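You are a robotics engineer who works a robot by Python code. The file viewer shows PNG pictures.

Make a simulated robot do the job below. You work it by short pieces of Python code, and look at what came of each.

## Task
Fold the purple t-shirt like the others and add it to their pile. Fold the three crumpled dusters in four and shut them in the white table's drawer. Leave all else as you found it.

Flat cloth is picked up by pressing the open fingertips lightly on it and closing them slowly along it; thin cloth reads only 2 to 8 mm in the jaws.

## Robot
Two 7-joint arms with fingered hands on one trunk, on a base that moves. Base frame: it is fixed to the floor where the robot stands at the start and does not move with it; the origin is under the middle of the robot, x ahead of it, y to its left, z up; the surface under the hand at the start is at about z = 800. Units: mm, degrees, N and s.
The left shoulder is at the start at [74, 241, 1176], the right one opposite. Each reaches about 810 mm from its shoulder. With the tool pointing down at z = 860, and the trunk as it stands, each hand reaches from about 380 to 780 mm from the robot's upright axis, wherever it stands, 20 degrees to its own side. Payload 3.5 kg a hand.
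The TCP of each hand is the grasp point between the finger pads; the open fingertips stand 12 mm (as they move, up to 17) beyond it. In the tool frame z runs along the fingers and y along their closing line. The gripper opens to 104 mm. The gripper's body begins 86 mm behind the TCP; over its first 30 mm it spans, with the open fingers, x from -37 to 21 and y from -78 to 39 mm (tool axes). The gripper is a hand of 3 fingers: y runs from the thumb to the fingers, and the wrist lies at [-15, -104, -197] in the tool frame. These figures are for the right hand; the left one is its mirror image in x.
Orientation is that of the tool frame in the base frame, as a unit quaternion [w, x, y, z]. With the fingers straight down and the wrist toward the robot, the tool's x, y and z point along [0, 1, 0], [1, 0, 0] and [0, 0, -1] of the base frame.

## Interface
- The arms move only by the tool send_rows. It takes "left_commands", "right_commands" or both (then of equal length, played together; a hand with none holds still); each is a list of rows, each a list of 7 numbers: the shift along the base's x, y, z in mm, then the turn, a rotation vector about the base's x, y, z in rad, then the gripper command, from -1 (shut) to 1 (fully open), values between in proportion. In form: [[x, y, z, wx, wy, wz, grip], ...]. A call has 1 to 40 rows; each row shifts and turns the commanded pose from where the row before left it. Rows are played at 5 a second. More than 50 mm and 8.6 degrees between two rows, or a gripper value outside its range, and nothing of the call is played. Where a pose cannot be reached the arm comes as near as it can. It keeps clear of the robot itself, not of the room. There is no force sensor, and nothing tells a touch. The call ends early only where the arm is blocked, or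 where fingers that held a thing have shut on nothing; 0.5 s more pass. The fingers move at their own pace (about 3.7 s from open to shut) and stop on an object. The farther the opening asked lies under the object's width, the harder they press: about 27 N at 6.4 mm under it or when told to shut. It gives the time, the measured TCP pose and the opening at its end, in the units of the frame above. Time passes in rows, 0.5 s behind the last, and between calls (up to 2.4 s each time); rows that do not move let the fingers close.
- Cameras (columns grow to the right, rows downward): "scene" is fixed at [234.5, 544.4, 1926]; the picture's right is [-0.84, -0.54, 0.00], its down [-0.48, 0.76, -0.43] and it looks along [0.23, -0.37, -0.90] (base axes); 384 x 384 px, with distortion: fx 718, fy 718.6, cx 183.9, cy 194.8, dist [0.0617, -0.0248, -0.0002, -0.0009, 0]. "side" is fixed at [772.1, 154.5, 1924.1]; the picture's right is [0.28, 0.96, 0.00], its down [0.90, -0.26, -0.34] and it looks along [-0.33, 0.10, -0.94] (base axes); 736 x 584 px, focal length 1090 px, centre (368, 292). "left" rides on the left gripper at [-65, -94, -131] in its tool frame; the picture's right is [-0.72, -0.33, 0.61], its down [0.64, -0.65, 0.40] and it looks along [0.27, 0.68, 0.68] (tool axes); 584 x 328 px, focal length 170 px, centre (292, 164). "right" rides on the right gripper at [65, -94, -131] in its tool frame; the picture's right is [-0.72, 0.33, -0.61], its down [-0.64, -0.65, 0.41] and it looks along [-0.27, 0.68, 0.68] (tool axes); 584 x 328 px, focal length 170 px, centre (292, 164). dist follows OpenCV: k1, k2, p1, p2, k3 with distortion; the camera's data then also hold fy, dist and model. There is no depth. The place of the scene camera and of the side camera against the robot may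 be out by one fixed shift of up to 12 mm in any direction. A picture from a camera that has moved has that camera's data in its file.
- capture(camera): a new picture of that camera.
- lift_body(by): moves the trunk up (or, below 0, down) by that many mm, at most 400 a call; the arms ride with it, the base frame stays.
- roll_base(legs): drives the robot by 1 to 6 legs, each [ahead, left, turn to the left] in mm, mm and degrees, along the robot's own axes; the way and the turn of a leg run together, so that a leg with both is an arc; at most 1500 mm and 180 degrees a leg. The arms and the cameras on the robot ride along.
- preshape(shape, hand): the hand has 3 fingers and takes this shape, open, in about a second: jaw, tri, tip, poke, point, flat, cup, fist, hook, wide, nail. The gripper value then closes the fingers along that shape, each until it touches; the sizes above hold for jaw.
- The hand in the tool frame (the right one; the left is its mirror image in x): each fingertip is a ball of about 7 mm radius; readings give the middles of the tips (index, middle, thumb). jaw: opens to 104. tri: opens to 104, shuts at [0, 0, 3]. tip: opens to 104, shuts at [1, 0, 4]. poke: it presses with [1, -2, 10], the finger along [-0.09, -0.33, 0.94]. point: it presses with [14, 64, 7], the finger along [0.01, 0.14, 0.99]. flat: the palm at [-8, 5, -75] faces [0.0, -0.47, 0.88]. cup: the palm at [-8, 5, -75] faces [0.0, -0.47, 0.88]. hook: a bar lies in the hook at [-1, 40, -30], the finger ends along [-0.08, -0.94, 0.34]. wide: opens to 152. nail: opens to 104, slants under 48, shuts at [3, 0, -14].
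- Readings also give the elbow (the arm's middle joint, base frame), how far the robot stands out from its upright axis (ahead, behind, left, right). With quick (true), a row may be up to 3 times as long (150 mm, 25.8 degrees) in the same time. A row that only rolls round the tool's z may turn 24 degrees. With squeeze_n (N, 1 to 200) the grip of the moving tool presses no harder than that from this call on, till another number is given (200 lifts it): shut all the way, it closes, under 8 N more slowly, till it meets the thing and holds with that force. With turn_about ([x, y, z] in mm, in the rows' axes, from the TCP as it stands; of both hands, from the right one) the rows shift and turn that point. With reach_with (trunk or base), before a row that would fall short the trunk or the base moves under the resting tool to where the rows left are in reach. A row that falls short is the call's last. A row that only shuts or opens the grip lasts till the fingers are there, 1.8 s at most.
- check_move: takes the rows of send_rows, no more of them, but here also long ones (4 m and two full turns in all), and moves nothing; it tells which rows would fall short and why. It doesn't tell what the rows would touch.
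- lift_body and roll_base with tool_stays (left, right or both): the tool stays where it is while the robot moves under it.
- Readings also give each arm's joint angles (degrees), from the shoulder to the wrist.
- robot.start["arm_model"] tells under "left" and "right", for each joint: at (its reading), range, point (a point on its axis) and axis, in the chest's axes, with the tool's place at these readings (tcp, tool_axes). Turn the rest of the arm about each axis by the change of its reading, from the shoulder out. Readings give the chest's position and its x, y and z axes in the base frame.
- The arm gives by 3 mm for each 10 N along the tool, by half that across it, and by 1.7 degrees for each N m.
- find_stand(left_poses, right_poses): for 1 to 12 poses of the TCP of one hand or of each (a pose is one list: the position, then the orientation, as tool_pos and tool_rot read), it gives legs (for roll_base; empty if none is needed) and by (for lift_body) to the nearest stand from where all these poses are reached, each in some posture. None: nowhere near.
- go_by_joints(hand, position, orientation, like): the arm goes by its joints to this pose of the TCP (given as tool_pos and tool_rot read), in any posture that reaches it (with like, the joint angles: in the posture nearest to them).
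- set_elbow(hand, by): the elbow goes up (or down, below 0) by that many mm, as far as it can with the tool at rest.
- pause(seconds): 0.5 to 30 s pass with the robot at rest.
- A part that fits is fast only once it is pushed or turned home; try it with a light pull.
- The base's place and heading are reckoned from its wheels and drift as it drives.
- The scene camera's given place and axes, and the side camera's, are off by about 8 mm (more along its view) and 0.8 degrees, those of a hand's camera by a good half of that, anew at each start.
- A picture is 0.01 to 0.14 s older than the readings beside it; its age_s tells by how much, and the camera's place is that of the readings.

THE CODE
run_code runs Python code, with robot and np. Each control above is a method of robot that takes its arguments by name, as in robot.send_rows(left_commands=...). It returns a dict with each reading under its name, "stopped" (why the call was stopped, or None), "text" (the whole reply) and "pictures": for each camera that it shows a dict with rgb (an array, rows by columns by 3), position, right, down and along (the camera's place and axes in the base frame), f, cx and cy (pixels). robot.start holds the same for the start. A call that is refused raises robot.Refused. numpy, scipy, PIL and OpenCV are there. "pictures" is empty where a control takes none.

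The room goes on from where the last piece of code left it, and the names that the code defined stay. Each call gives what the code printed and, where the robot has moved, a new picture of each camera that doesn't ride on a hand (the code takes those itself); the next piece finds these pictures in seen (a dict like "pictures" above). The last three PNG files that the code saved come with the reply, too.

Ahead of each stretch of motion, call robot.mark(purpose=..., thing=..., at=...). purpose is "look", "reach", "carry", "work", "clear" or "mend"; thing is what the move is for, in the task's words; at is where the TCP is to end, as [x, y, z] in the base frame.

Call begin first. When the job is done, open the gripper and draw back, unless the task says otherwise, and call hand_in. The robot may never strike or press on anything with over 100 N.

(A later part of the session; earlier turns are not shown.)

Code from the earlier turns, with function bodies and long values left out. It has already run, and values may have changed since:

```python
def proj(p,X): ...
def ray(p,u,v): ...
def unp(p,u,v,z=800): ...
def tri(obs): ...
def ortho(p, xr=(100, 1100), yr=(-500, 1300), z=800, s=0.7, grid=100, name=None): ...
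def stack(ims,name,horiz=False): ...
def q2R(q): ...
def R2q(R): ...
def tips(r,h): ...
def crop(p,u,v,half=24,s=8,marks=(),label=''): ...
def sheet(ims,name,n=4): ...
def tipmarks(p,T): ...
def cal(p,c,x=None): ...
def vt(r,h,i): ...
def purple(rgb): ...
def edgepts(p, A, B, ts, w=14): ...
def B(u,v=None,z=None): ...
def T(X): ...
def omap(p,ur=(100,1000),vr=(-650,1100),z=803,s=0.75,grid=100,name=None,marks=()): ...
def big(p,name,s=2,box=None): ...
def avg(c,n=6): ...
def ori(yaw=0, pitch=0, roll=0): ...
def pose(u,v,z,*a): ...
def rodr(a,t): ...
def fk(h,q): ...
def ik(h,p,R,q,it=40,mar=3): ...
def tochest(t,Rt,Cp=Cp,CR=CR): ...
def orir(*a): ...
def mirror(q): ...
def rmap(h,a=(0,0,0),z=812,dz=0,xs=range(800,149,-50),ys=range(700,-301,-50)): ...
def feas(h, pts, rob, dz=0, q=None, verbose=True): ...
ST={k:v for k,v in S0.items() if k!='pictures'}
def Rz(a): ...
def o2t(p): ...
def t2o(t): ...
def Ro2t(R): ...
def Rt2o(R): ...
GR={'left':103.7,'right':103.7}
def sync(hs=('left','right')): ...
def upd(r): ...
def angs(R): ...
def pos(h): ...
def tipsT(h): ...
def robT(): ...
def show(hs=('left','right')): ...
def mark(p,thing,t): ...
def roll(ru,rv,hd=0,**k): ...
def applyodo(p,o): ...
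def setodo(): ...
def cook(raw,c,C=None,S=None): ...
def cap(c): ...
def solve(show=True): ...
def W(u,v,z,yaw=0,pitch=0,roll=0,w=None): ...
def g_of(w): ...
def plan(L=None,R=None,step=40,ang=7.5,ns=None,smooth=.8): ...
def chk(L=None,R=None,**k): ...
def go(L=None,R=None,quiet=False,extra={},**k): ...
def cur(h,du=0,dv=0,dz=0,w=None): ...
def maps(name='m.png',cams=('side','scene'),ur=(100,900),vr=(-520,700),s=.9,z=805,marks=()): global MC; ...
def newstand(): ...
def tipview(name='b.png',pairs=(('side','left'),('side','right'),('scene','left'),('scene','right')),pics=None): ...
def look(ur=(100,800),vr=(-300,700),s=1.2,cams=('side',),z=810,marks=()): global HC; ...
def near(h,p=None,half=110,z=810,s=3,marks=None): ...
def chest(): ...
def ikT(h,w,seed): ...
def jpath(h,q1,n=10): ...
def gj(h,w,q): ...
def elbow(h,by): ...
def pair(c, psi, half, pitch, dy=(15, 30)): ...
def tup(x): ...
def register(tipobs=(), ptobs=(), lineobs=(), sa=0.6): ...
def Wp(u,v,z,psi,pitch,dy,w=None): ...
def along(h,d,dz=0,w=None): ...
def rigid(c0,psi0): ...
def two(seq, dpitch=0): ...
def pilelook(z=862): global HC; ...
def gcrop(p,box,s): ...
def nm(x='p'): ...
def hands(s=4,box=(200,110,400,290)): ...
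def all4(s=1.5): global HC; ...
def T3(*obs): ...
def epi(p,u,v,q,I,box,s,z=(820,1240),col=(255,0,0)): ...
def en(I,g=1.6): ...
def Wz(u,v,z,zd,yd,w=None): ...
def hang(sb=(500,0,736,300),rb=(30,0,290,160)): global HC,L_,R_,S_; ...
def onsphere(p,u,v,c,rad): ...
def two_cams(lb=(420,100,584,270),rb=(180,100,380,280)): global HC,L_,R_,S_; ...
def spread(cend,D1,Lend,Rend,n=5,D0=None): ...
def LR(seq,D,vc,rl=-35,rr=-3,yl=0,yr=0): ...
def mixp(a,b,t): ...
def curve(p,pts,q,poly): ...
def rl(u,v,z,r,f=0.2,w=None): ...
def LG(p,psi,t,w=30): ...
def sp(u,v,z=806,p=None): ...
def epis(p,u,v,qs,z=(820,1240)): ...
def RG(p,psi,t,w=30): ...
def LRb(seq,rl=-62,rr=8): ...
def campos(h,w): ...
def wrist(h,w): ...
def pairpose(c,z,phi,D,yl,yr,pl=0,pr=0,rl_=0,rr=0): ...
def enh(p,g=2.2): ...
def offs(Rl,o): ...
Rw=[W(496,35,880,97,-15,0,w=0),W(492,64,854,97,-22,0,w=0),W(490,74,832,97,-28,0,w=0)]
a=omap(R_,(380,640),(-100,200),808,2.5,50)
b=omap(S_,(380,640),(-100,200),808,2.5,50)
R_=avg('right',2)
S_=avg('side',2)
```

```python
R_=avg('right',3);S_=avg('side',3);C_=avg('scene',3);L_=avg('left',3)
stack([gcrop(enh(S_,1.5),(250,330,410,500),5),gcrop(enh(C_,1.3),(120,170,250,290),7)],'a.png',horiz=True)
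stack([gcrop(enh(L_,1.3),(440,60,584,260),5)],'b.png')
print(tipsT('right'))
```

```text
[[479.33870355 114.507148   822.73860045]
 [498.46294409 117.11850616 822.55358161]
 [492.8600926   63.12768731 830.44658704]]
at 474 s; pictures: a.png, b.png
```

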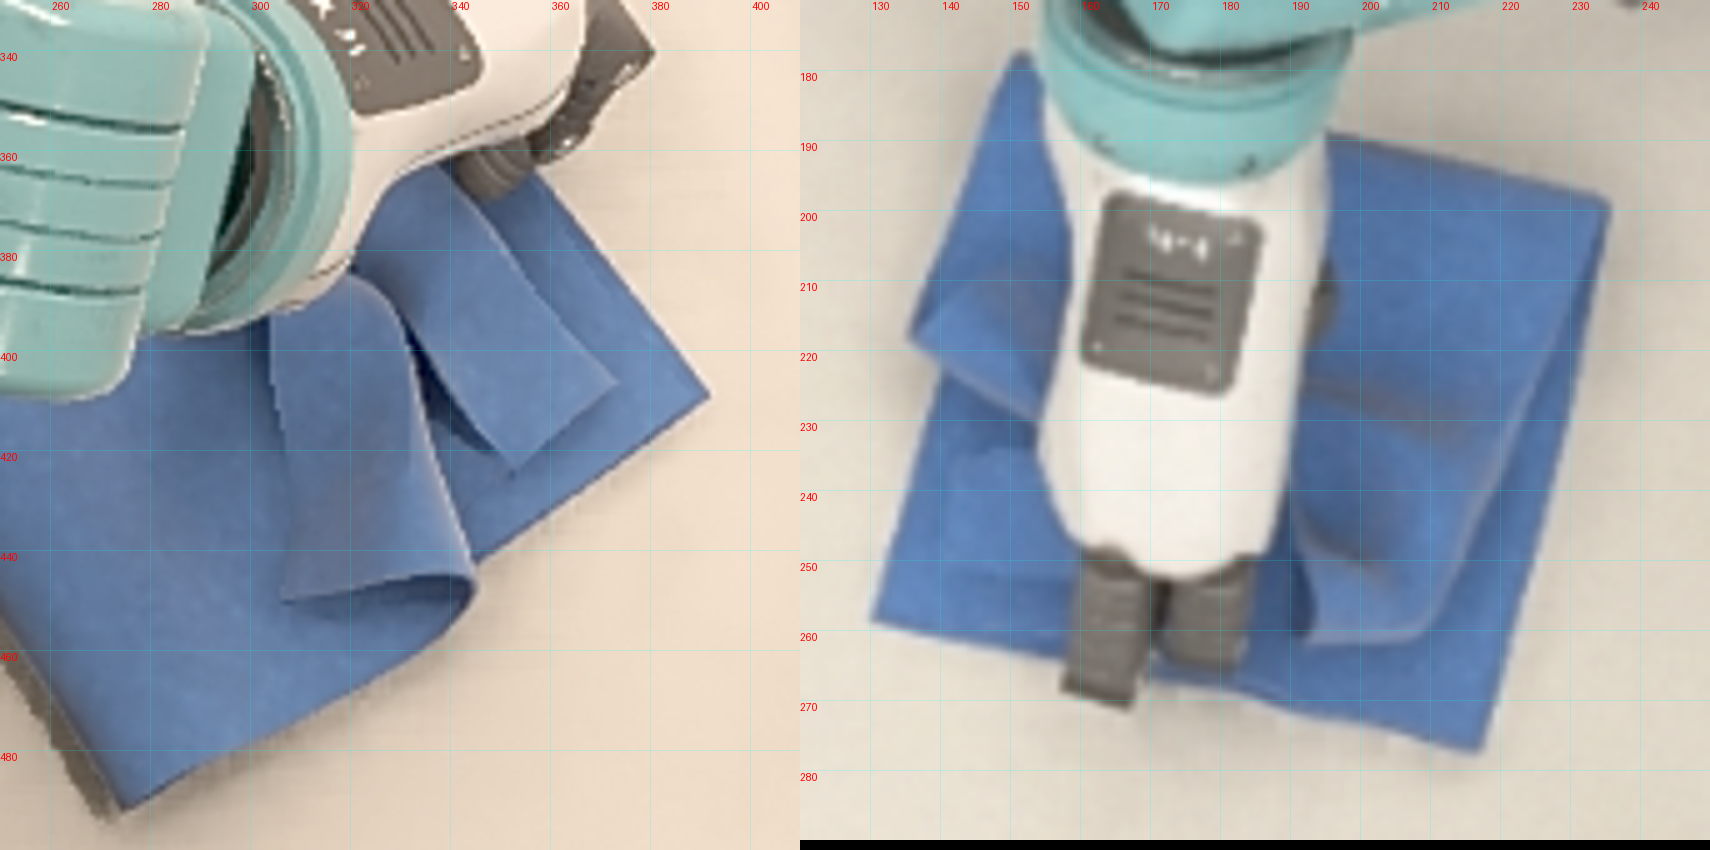

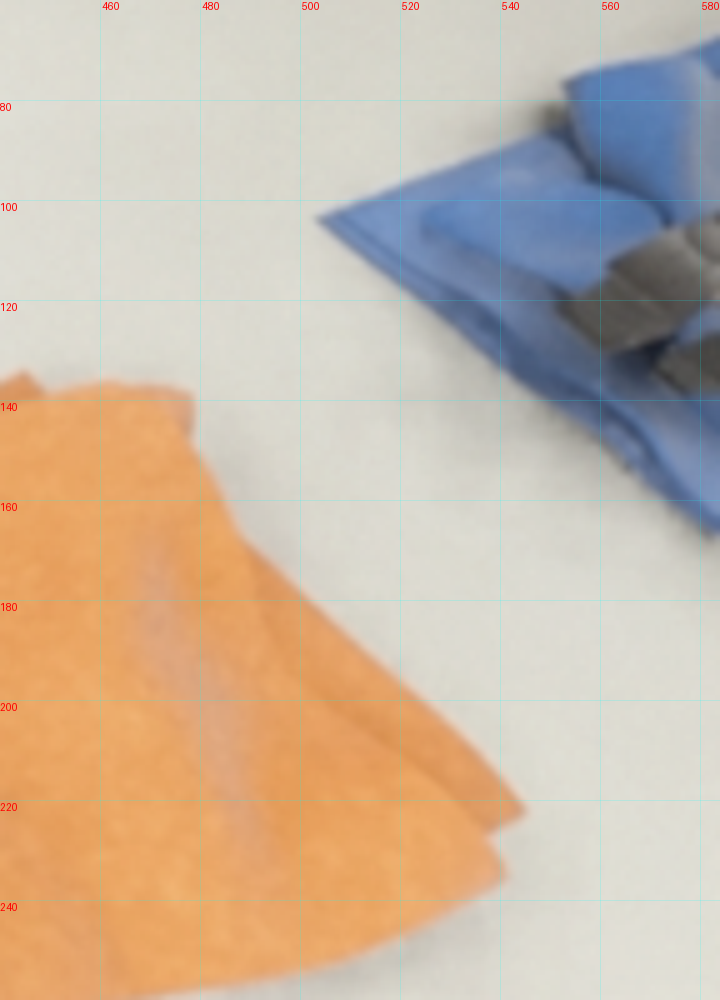

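```python
print(T3((S_,306,450),(R_,300,282)))
print(T3((S_,344.5,446),(R_,333,260),(C_,135.5,217)))
print(T3((S_,373.5,406),(L_,524,105)))
curve(S_,[(307,440),(307,430),(305.5,417),(304.5,405),(304,394)],R_,[(300,282),(297,270),(291,258),(286,248),(282,236),(280,226)])
print('near corner',T3((R_,284.5,159),(C_,193,262)))
print('near fold pt',T3((R_,256,157),(C_,208,260)))
stack([gcrop(enh(R_,1.6),(230,140,350,290),7)],'a.png')
```

```text
[(306, 450), (300, 282)] [555.  38. 811.] [0.5 0.5] dist to left TCP 453.0
[554.68083008  38.12253877 810.89509461]
[(344.5, 446), (333, 260), (135.5, 217)] [573.  74. 824.] [1.  0.7 1.1] dist to left TCP 421.0
[572.93435692  73.86020823 823.83884958]
[(373.5, 406), (524, 105)] [546. 122. 809.] [0.3 0.3] dist to left TCP 372.0
[546.02340764 121.67468227 809.3310017 ]
(307, 440) [545.6  44.4 810.1] 0.0 296.8 269.6
(307, 430) [535.8  49.2 807.7] 0.0 291.4 258.8
(305.5, 417) [522.9  54.1 808.1] 0.0 285.6 246.8
(304.5, 405) [511.6  58.9 810.5] 0.1 281.9 235.7
(304, 394) [502.   63.4 814.9] 0.1 280.0 226.0
[(284.5, 159), (193, 262)] [457. 115. 829.] [0.9 0.9] dist to left TCP 364.0
near corner [457.14699029 114.78149243 828.73051685]
[(256, 157), (208, 260)] [436.  99. 816.] [0.1 0.1] dist to left TCP 383.0
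near fold pt [435.94979684  98.52807706 816.15240554]
at 474 s; pictures: a.png
```

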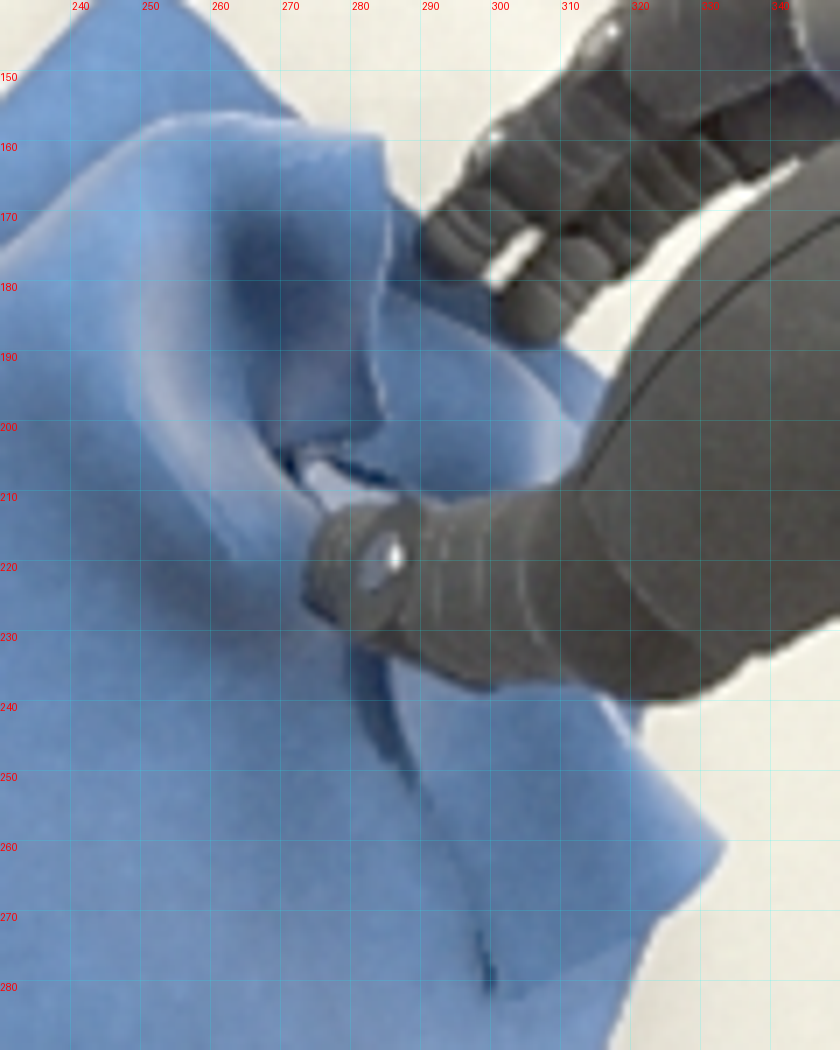

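```python
def tipoff(h,i):
    from scipy.spatial.transform import Rotation as Rot_
    q=ST[h+'_tool_rot']; R=Rot_.from_quat([q[1],q[2],q[3],q[0]]).as_matrix()
    return R.T@(np.array(ST[h+'_fingertips']).reshape(3,3)[i]-np.array(ST[h+'_tool_pos']))
def Wtip(off,u,v,z,yaw,pitch,roll,w):
    a=W(u,v,z,yaw,pitch,roll,w=w); a['p']=np.array(a['p'],float)-np.array(a['R'])@off; return a
to=tipoff('right',2); print(to)
t=Wtip(to,493,63,830.4,96.9,-8.2,0,40); print(t['p'],pos('right'))
Rw=[Wtip(to,488,58,819,97,9,0,40),Wtip(to,494,70,817,97,10,0,40),Wtip(to,512,86,817,97,10,0,40)]
chk(None,Rw,ns=[3,3,3])
```

```text
[511.39821842  71.70164493 825.89318699]
[ 995.06860645  170.92628921 1658.07617491] [489.83781628  90.43937809 829.7       ]
31 rows: right hand would fall short: row 6, 7, 8, 9, 10, 11, 12, 13, 14, 15, 16, 17, 18, 19, 20, 21, 22, 23, 24, 25, 26, 28, 29, 30, 31 (row 6: the arm is stretched; short by 37.0 mm and 1.0 degrees; no clear posture reaches the last pose from here; with reach_with the robot looks for a place from which the rows are in reach)
at 474 s; pictures: scene, side
```

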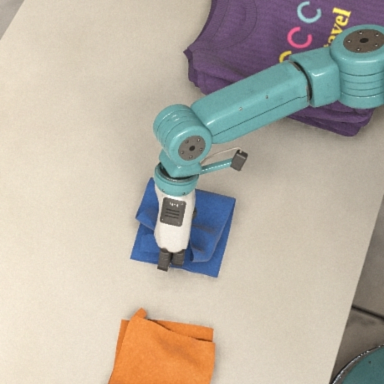

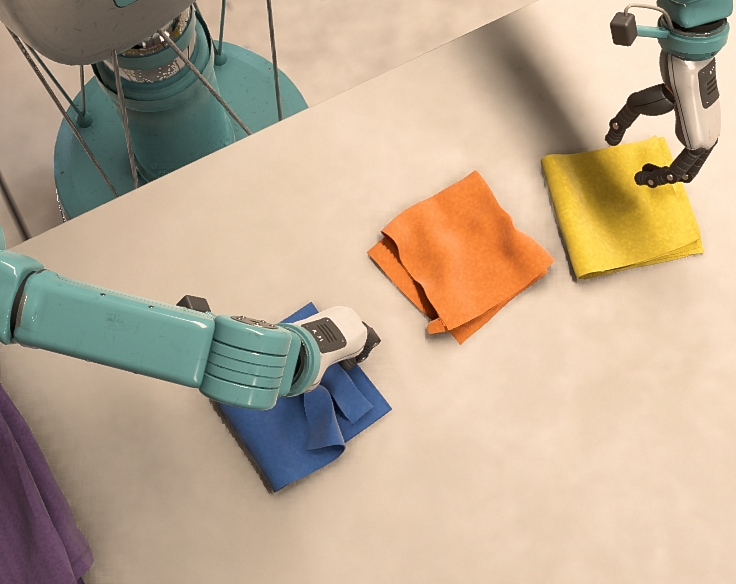

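```python
def tipoff(h,i): return np.array(ST[h+'_fingertips'],float).reshape(3,3)[i]
to=tipoff('right',2); print(to)
t=Wtip(to,493,63,830.4,96.9,-8.2,0,40); print(t['p'],pos('right'))
Rw=[Wtip(to,488,58,819,97,9,0,40),Wtip(to,494,70,817,97,10,0,40),Wtip(to,512,86,817,97,10,0,40)]
print([np.round(w['p']) for w in Rw])
chk(None,Rw,ns=[3,3,3])
```

```text
[  0.3 -27.3   3.2]
[489.9967908   90.31433603 829.67351405] [489.83781628  90.43937809 829.7       ]
[array([485.,  84., 826.]), array([491.,  96., 825.]), array([509., 112., 825.])]
9 rows: every row is in reach
at 474 s; pictures: scene, side
```

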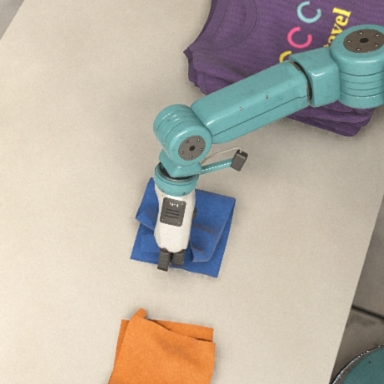

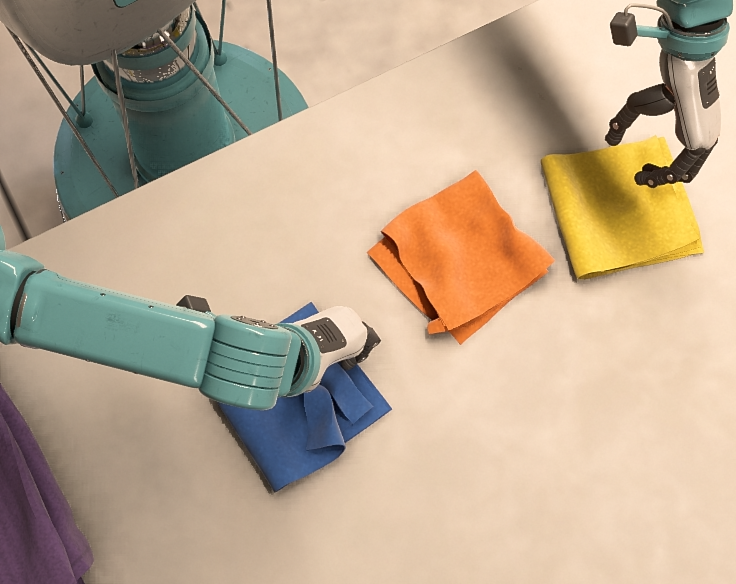

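```python
Rw=[Wtip(to,489,57,818,97,9,0,40),Wtip(to,495,70,816.5,97,10,0,40),Wtip(to,512,86,816.5,97,10,0,40)]
go(None,Rw,ns=[3,3,3])
R_=avg('right',2);S_=avg('side',2)
stack([gcrop(enh(R_,1.5),(200,130,370,310),5),gcrop(enh(S_,1.5),(250,320,420,500),5)],'a.png',horiz=True)
```

```text
t 476.3 stopped None rob [-113.1  118.5   20.9] chest z 1178.4
  right [510.8 111.1 824.6] [97.1 10.1  0.2] w 37.8 err [ 1.7 -1.   0.2] tipz [825.2 825.8 817.3] q [ 62  37 -53  58 105 -67 -74]
at 476 s; pictures: scene, side, a.png
```

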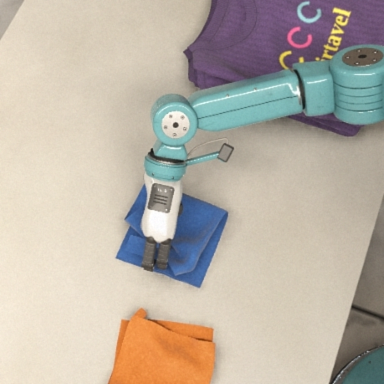

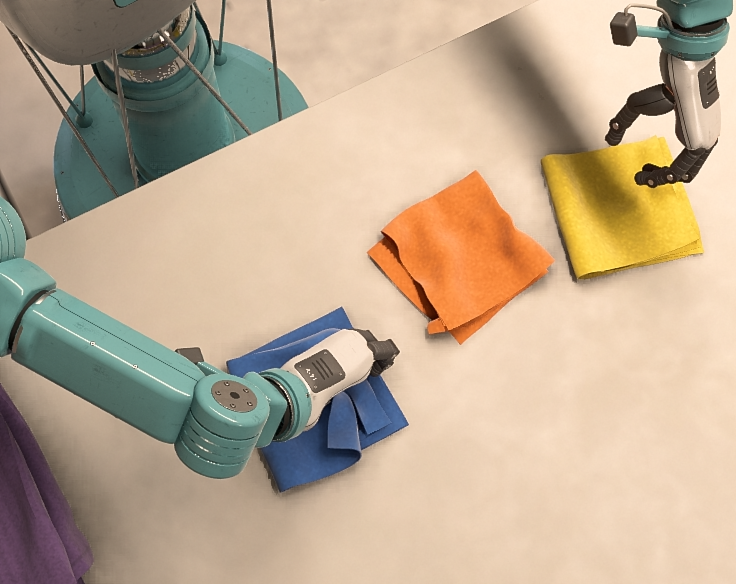

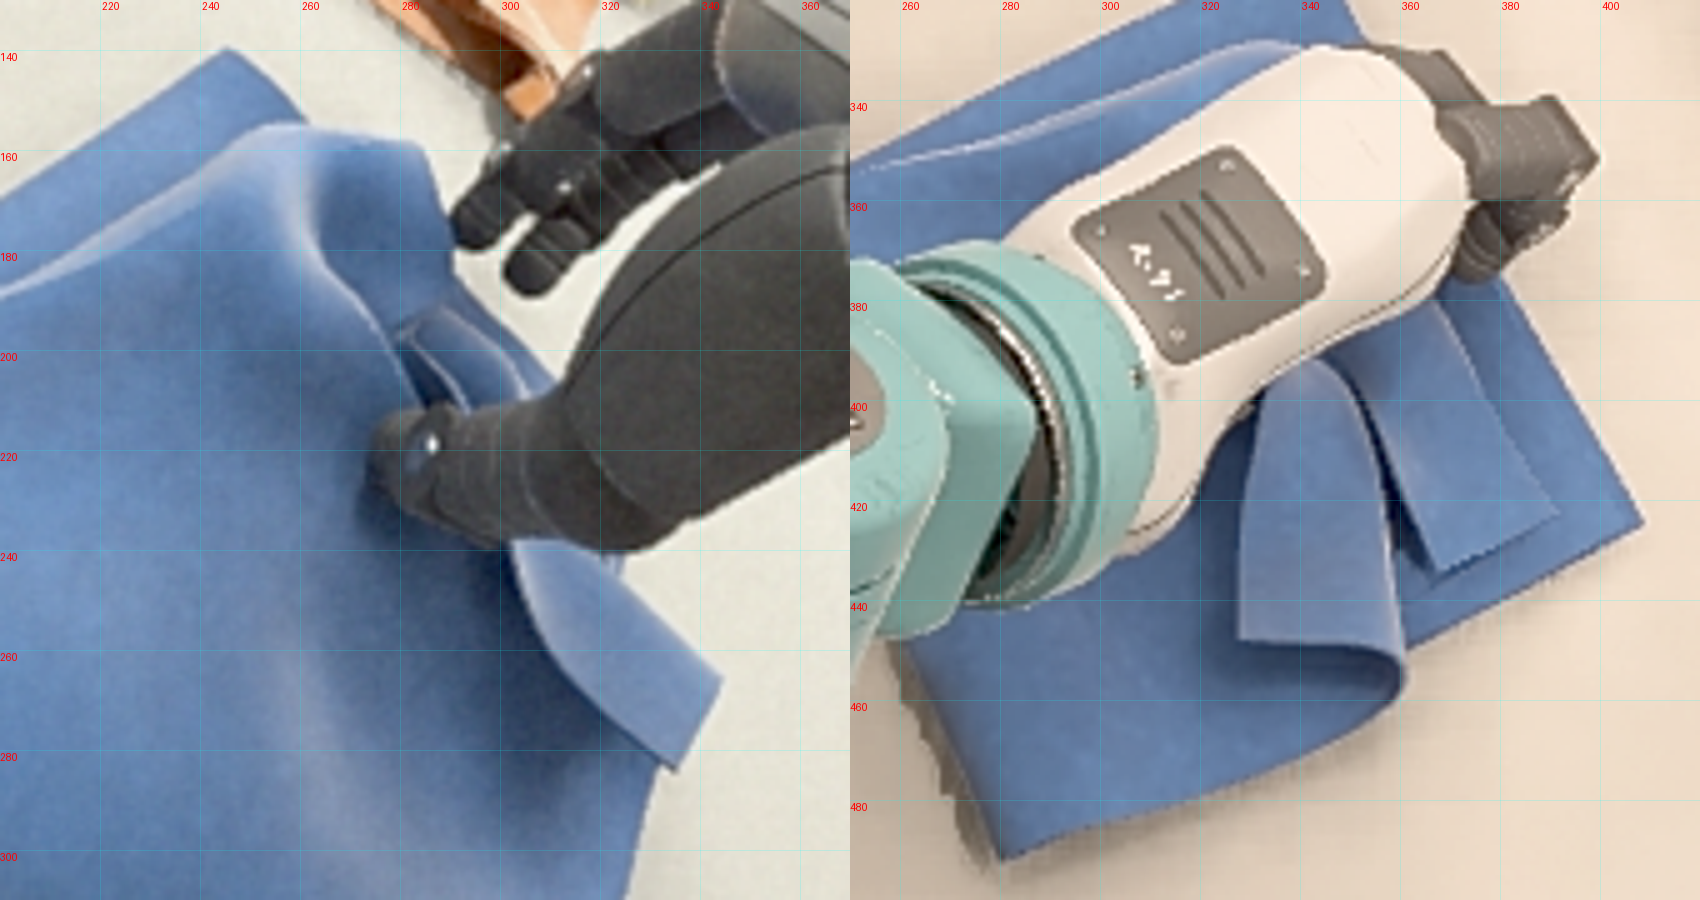

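```python
R_=avg('right',3);S_=avg('side',3);C_=avg('scene',3);L_=avg('left',3)
print(T3((S_,328,448),(R_,335,284)))
print(T3((S_,361,454),(R_,344,265)))
curve(S_,[(328,438),(328,428),(329,416),(331,405)],R_,[(335,284),(322,275),(311,263),(305,250),(302,238),(300,228)])
for n,p in dict(inner_corner=(367,434),inner_crest=(391.5,423),base_far=(409,424),fold_far=(280,492),base_near=(342,307),fold_near=(226,362)).items(): print(n,np.round(T(unp(S_,*p,808))))
print(tipsT('right'))
stack([gcrop(enh(L_,1.3),(440,60,584,260),5),gcrop(enh(C_,1.3),(105,170,245,300),7)],'b.png',horiz=True)
```

```text
[(328, 448), (335, 284)] [569.  57. 838.] [0.7 0.7] dist to left TCP 434.0
[569.04721248  57.28596312 837.51389074]
[(361, 454), (344, 265)] [588.  85. 829.] [0.1 0.1] dist to left TCP 414.0
[588.20809518  84.99383369 829.40210685]
(328, 438) [557.4  63.3 826.6] 0.0 316.3 268.8
(328, 428) [547.8  68.2 824.5] 0.0 308.1 256.7
(329, 416) [537.5  74.8 826. ] 0.0 303.0 242.1
(331, 405) [528.8  81.7 828.3] 0.0 300.1 228.7
inner_corner [569. 102. 808.]
inner_crest [571. 130. 808.]
base_far [580. 145. 808.]
fold_far [580.  -4. 808.]
base_near [434. 144. 808.]
fold_near [430.   7. 808.]
[[500.61388673 137.78580364 825.17809649]
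 [519.23944417 138.75683792 825.77450453]
 [514.49424425  84.326326   817.26671697]]
at 476 s; pictures: b.png
```

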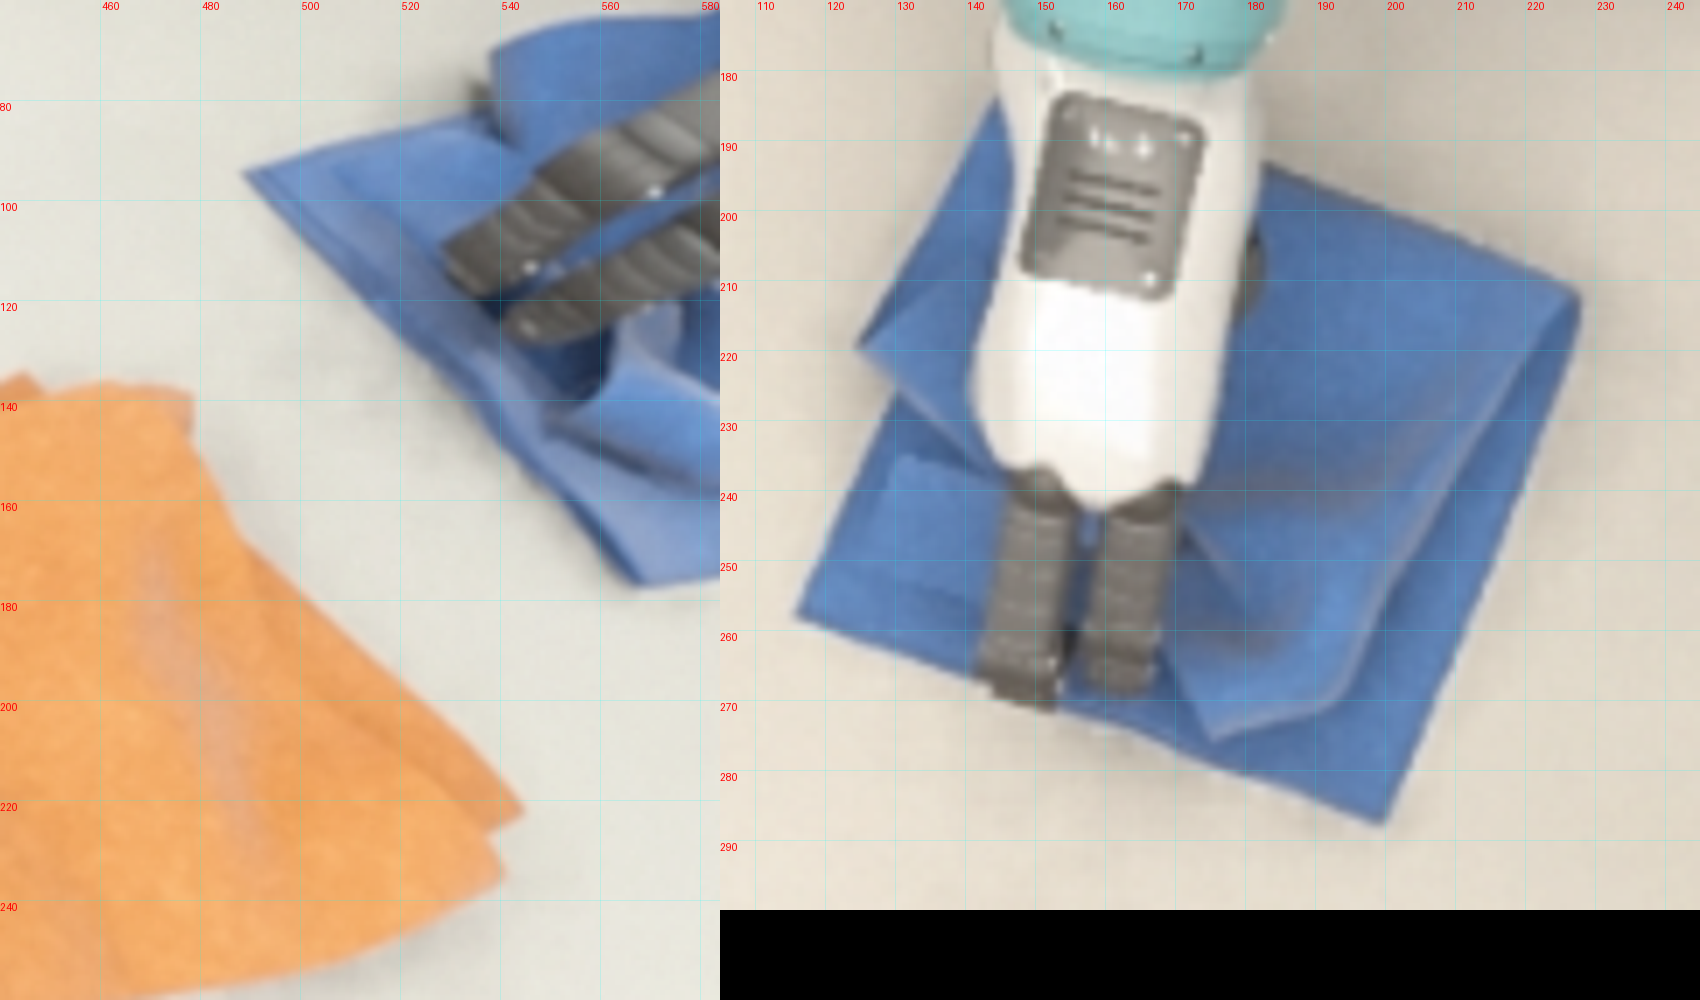

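```python
for p in [(367,434),(358,415),(352,400),(391.5,423),(378,402),(367,382)]: print(p,np.round(T(unp(S_,*p,811))))
def toff(w): return np.array([0.3,-(w/2+8.0),3.2])
Rw=[Wtip(toff(34),526,80,820.5,94,8,0,34),Wtip(toff(22),550,76,821,91,5,0,22)]
go(None,Rw,ns=[3,4])
print(tipsT('right'))
R_=avg('right',2);S_=avg('side',2)
stack([gcrop(enh(R_,1.5),(200,130,370,310),5),gcrop(enh(S_,1.5),(260,330,430,510),5)],'a.png',horiz=True)
```

```text
(367, 434) [570. 102. 811.]
(358, 415) [547. 103. 811.]
(352, 400) [530. 105. 811.]
(391.5, 423) [571. 130. 811.]
(378, 402) [545. 128. 811.]
(367, 382) [521. 128. 811.]
t 478.1 stopped None rob [-113.1  118.5   20.9] chest z 1178.4
  right [551.1  93.6 825.6] [91.1  5.2 -0. ] w 22.1 err [ 1.1 -1.  -0.2] tipz [823.9 824.3 823.7] q [ 68  34 -55  47 100 -68 -73]
[[544.88421726 107.90946029 823.89265288]
 [561.74819966 109.91271487 824.25743862]
 [551.27495513  82.74232659 823.70866767]]
at 478 s; pictures: scene, side, a.png
```

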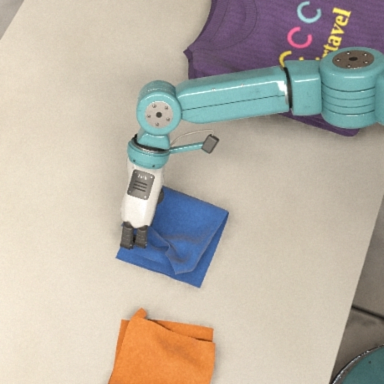

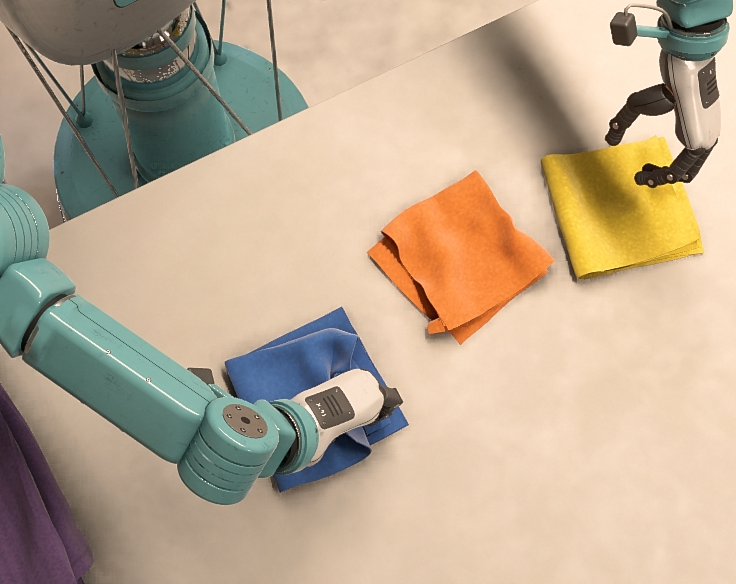

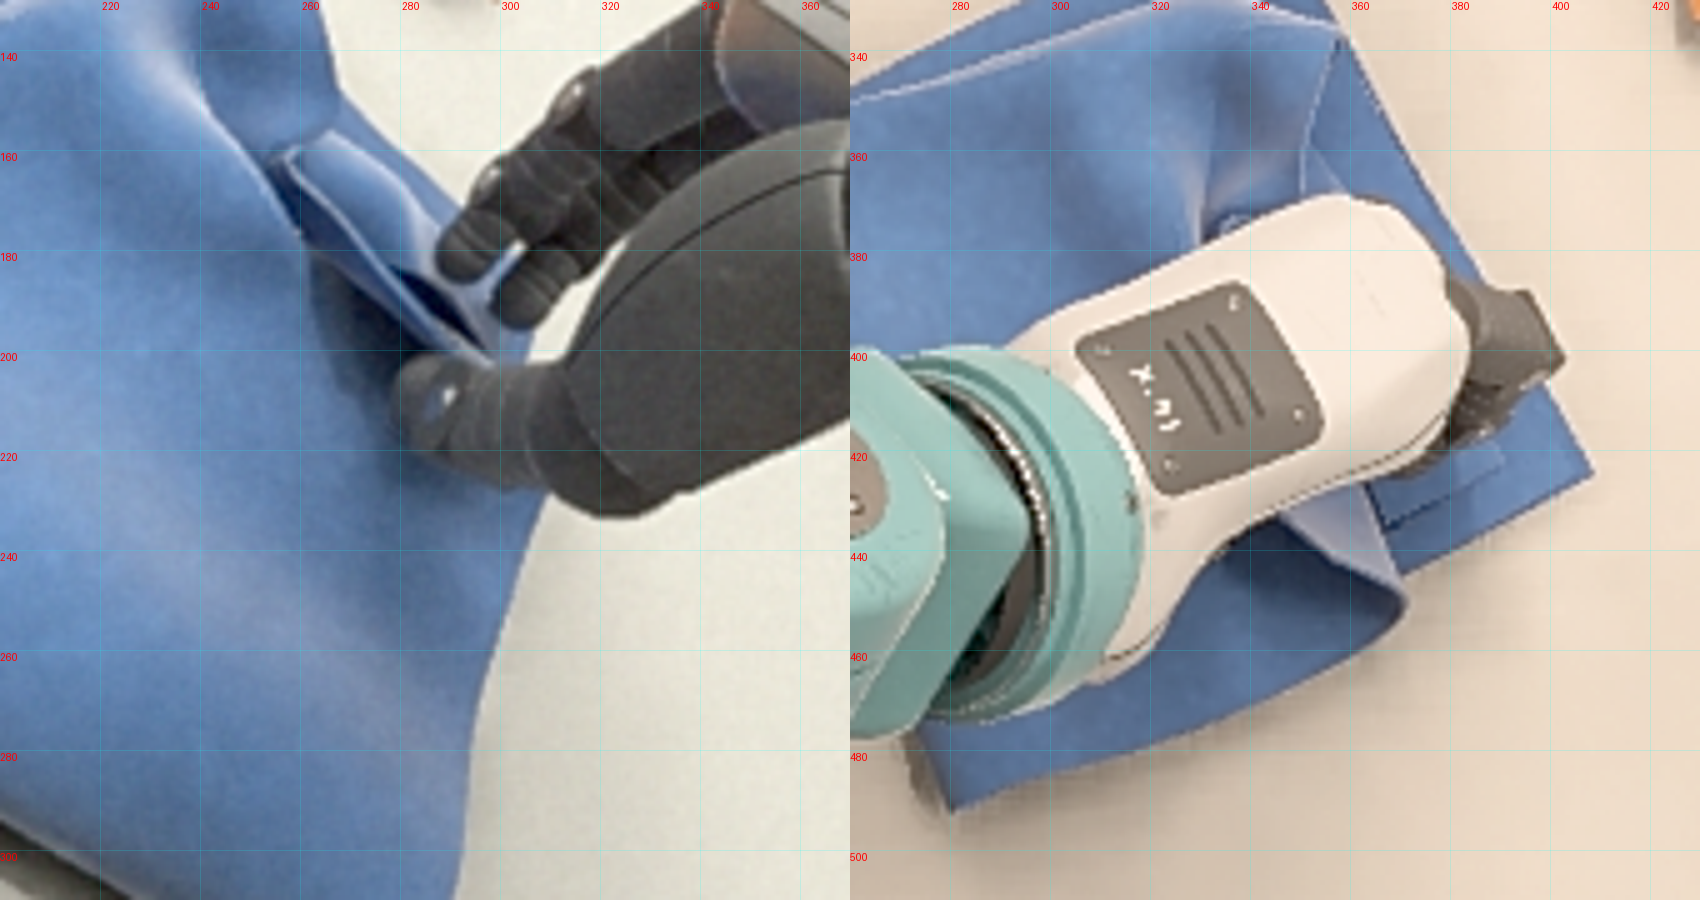

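```python
r=robot.capture(camera='right'); print([k for k in r.keys()])
if 'right_fingertips' in r: print(r['right_fingertips'],r['right_grip_width'])
print(ST['right_fingertips'],GR)
R_=avg('right',3)
for t in tipsT('right'): print(proj(R_,B(t)))
stack([gcrop(enh(R_,1.7),(240,140,340,240),9)],'a.png')
```

```text
['stopped', 'text', 'taken', 'pictures']
[[5.9, 14.2, 3.0], [-11.0, 15.9, 2.8], [0.0, -11.0, 0.9]] {'left': 34.0, 'right': 22.0}
[291.9275772  182.95612235]
[303.41144386 190.99659839]
[289.11431234 204.54348596]
at 478 s; pictures: a.png
```

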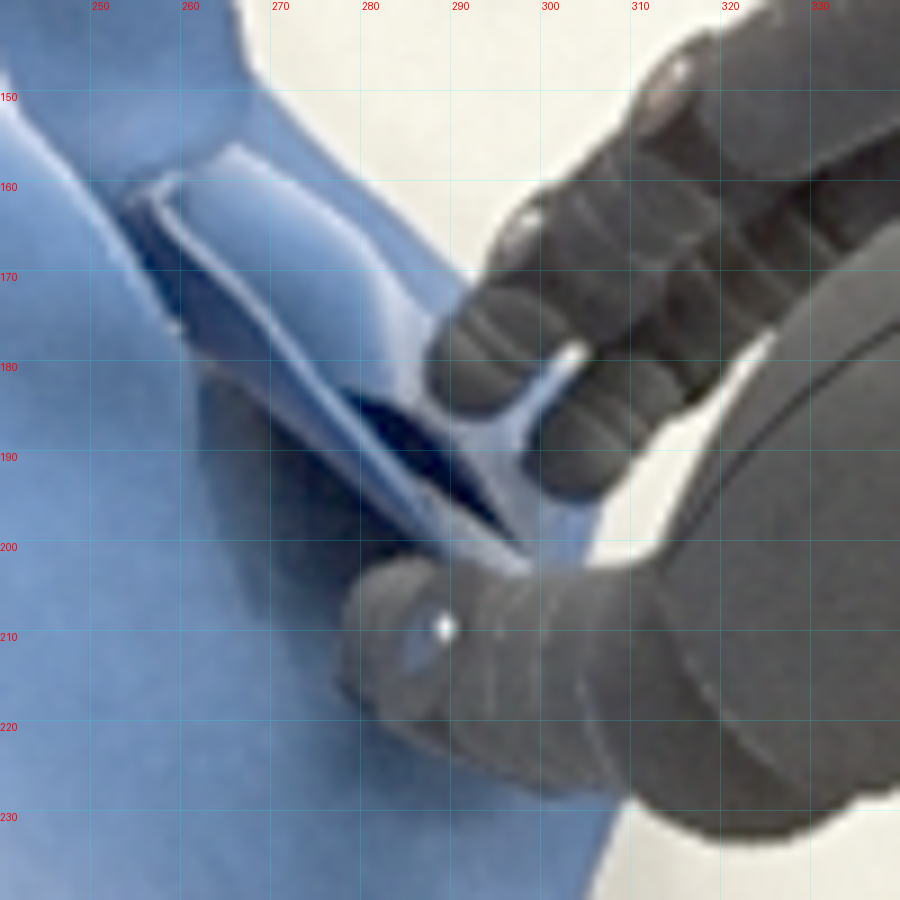

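```python
go(None,[W(551,98,819,91,5,0,w=22),W(551,98,813.5,91,5,0,w=22)],ns=[2,2],smooth=0)
print(tipsT('right'))
R_=avg('right',2)
stack([gcrop(enh(R_,1.7),(230,130,350,250),7)],'a.png')
```

```text
t 479.3 stopped None rob [-113.1  118.5   20.9] chest z 1178.5
  right [552.7  96.8 816.9] [91.   5.2 -0.1] w 22.7 err [ 1.7 -1.1  3.4] tipz [814.4 814.5 812.3] q [ 68  32 -54  44 100 -68 -75]
[[546.98849973 114.83829299 814.40890483]
 [563.3772017  115.62108424 814.49657249]
 [553.31428155  79.18959515 812.28880429]]
at 479 s; pictures: scene, side, a.png
```

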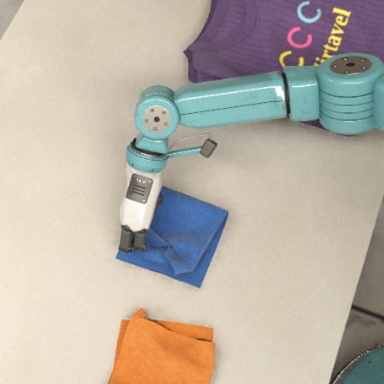

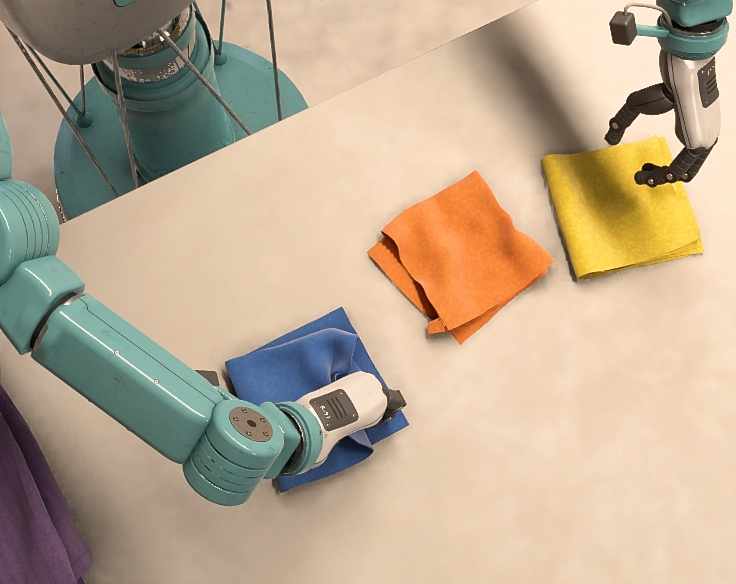

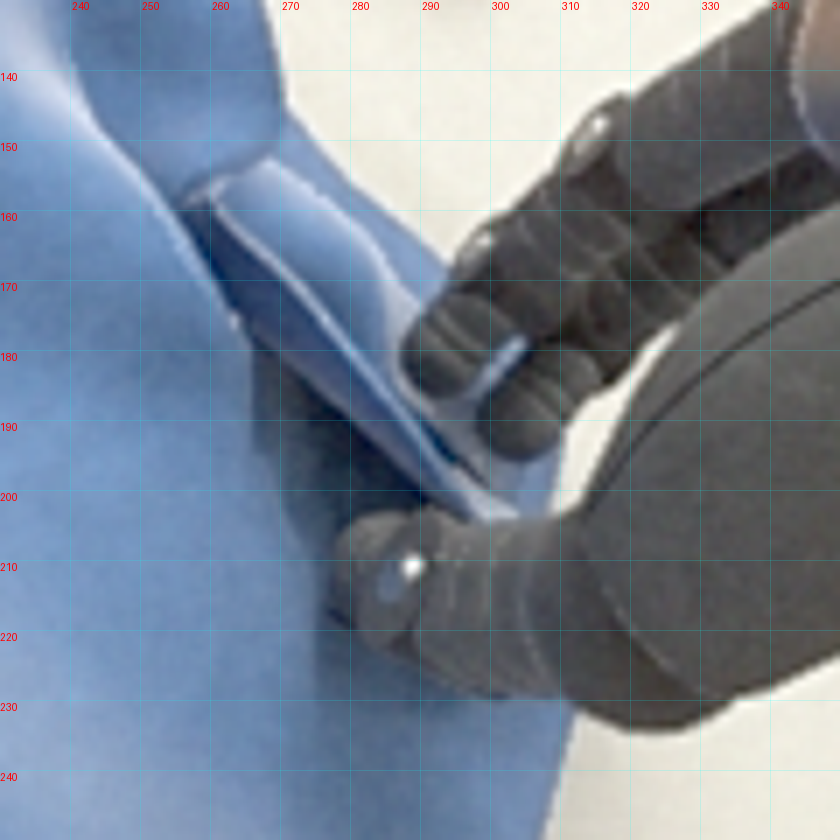

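```python
go(None,[W(551,98,813.2,91,1.5,0,w=22),W(551,109.5,812.8,91,-0.8,0,w=45),W(551,122,812.8,91,-1.6,0,w=70)],ns=[1,6,6],smooth=0)
print(tipsT('right'))
R_=avg('right',2);S_=avg('side',2)
stack([gcrop(enh(R_,1.5),(200,110,370,290),5),gcrop(enh(S_,1.5),(280,320,450,500),5)],'a.png',horiz=True)
```

```text
t 482.4 stopped None rob [-113.1  118.5   20.9] chest z 1178.3
  right [552.5 120.9 815. ] [91.  -1.2 -0.1] w 68.8 err [ 1.5 -1.   2.2] tipz [810.1 810.2 813.1] q [ 71  27 -59  43  94 -67 -68]
[[545.78120944 162.34932622 810.14526015]
 [563.13358038 165.25096705 810.22077948]
 [553.0171106   79.00352957 813.05213384]]
at 483 s; pictures: scene, side, a.png
```

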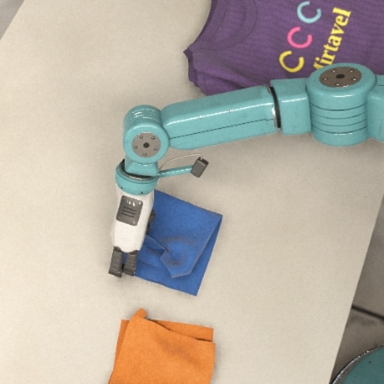

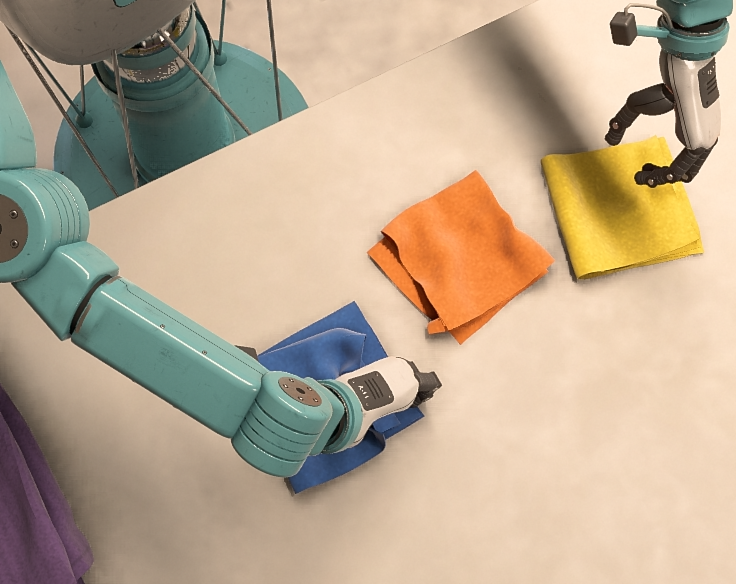

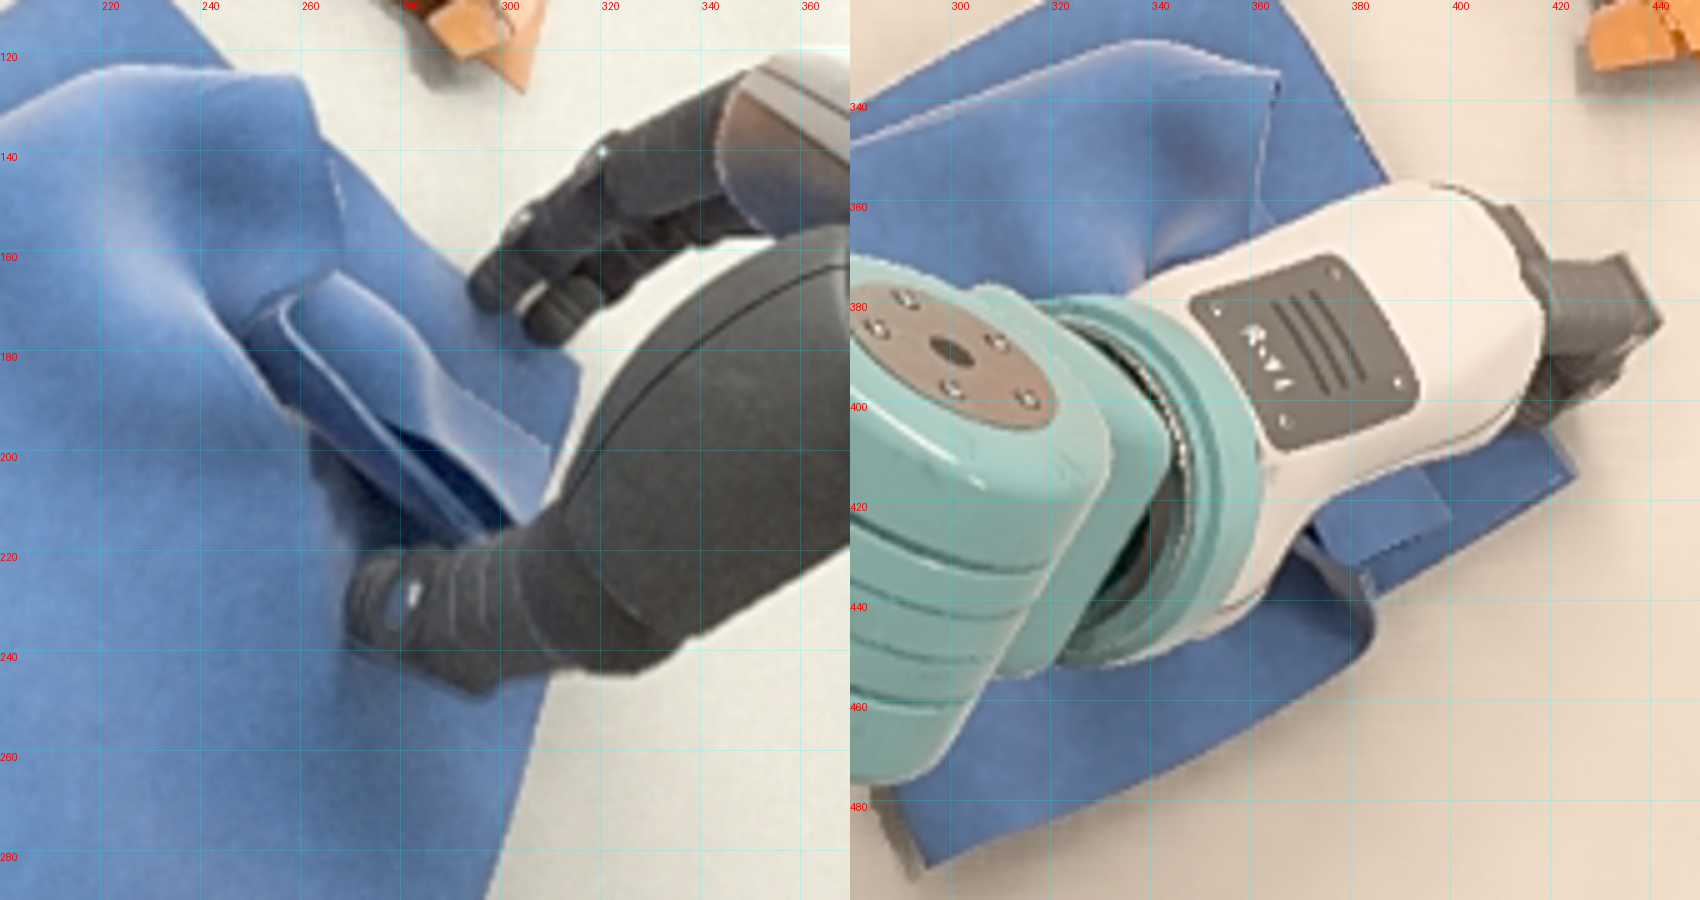

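```python
R_=avg('right',4);S_=avg('side',4);C_=avg('scene',4);L_=avg('left',4)
stack([gcrop(enh(R_,1.8),(240,150,330,240),10),gcrop(enh(S_,1.8),(350,385,440,475),10)],'a.png',horiz=True)
stack([gcrop(enh(L_,1.4),(470,60,584,190),7),gcrop(enh(C_,1.3),(100,185,230,305),7)],'b.png',horiz=True)
```

```text
at 483 s; pictures: a.png, b.png
```

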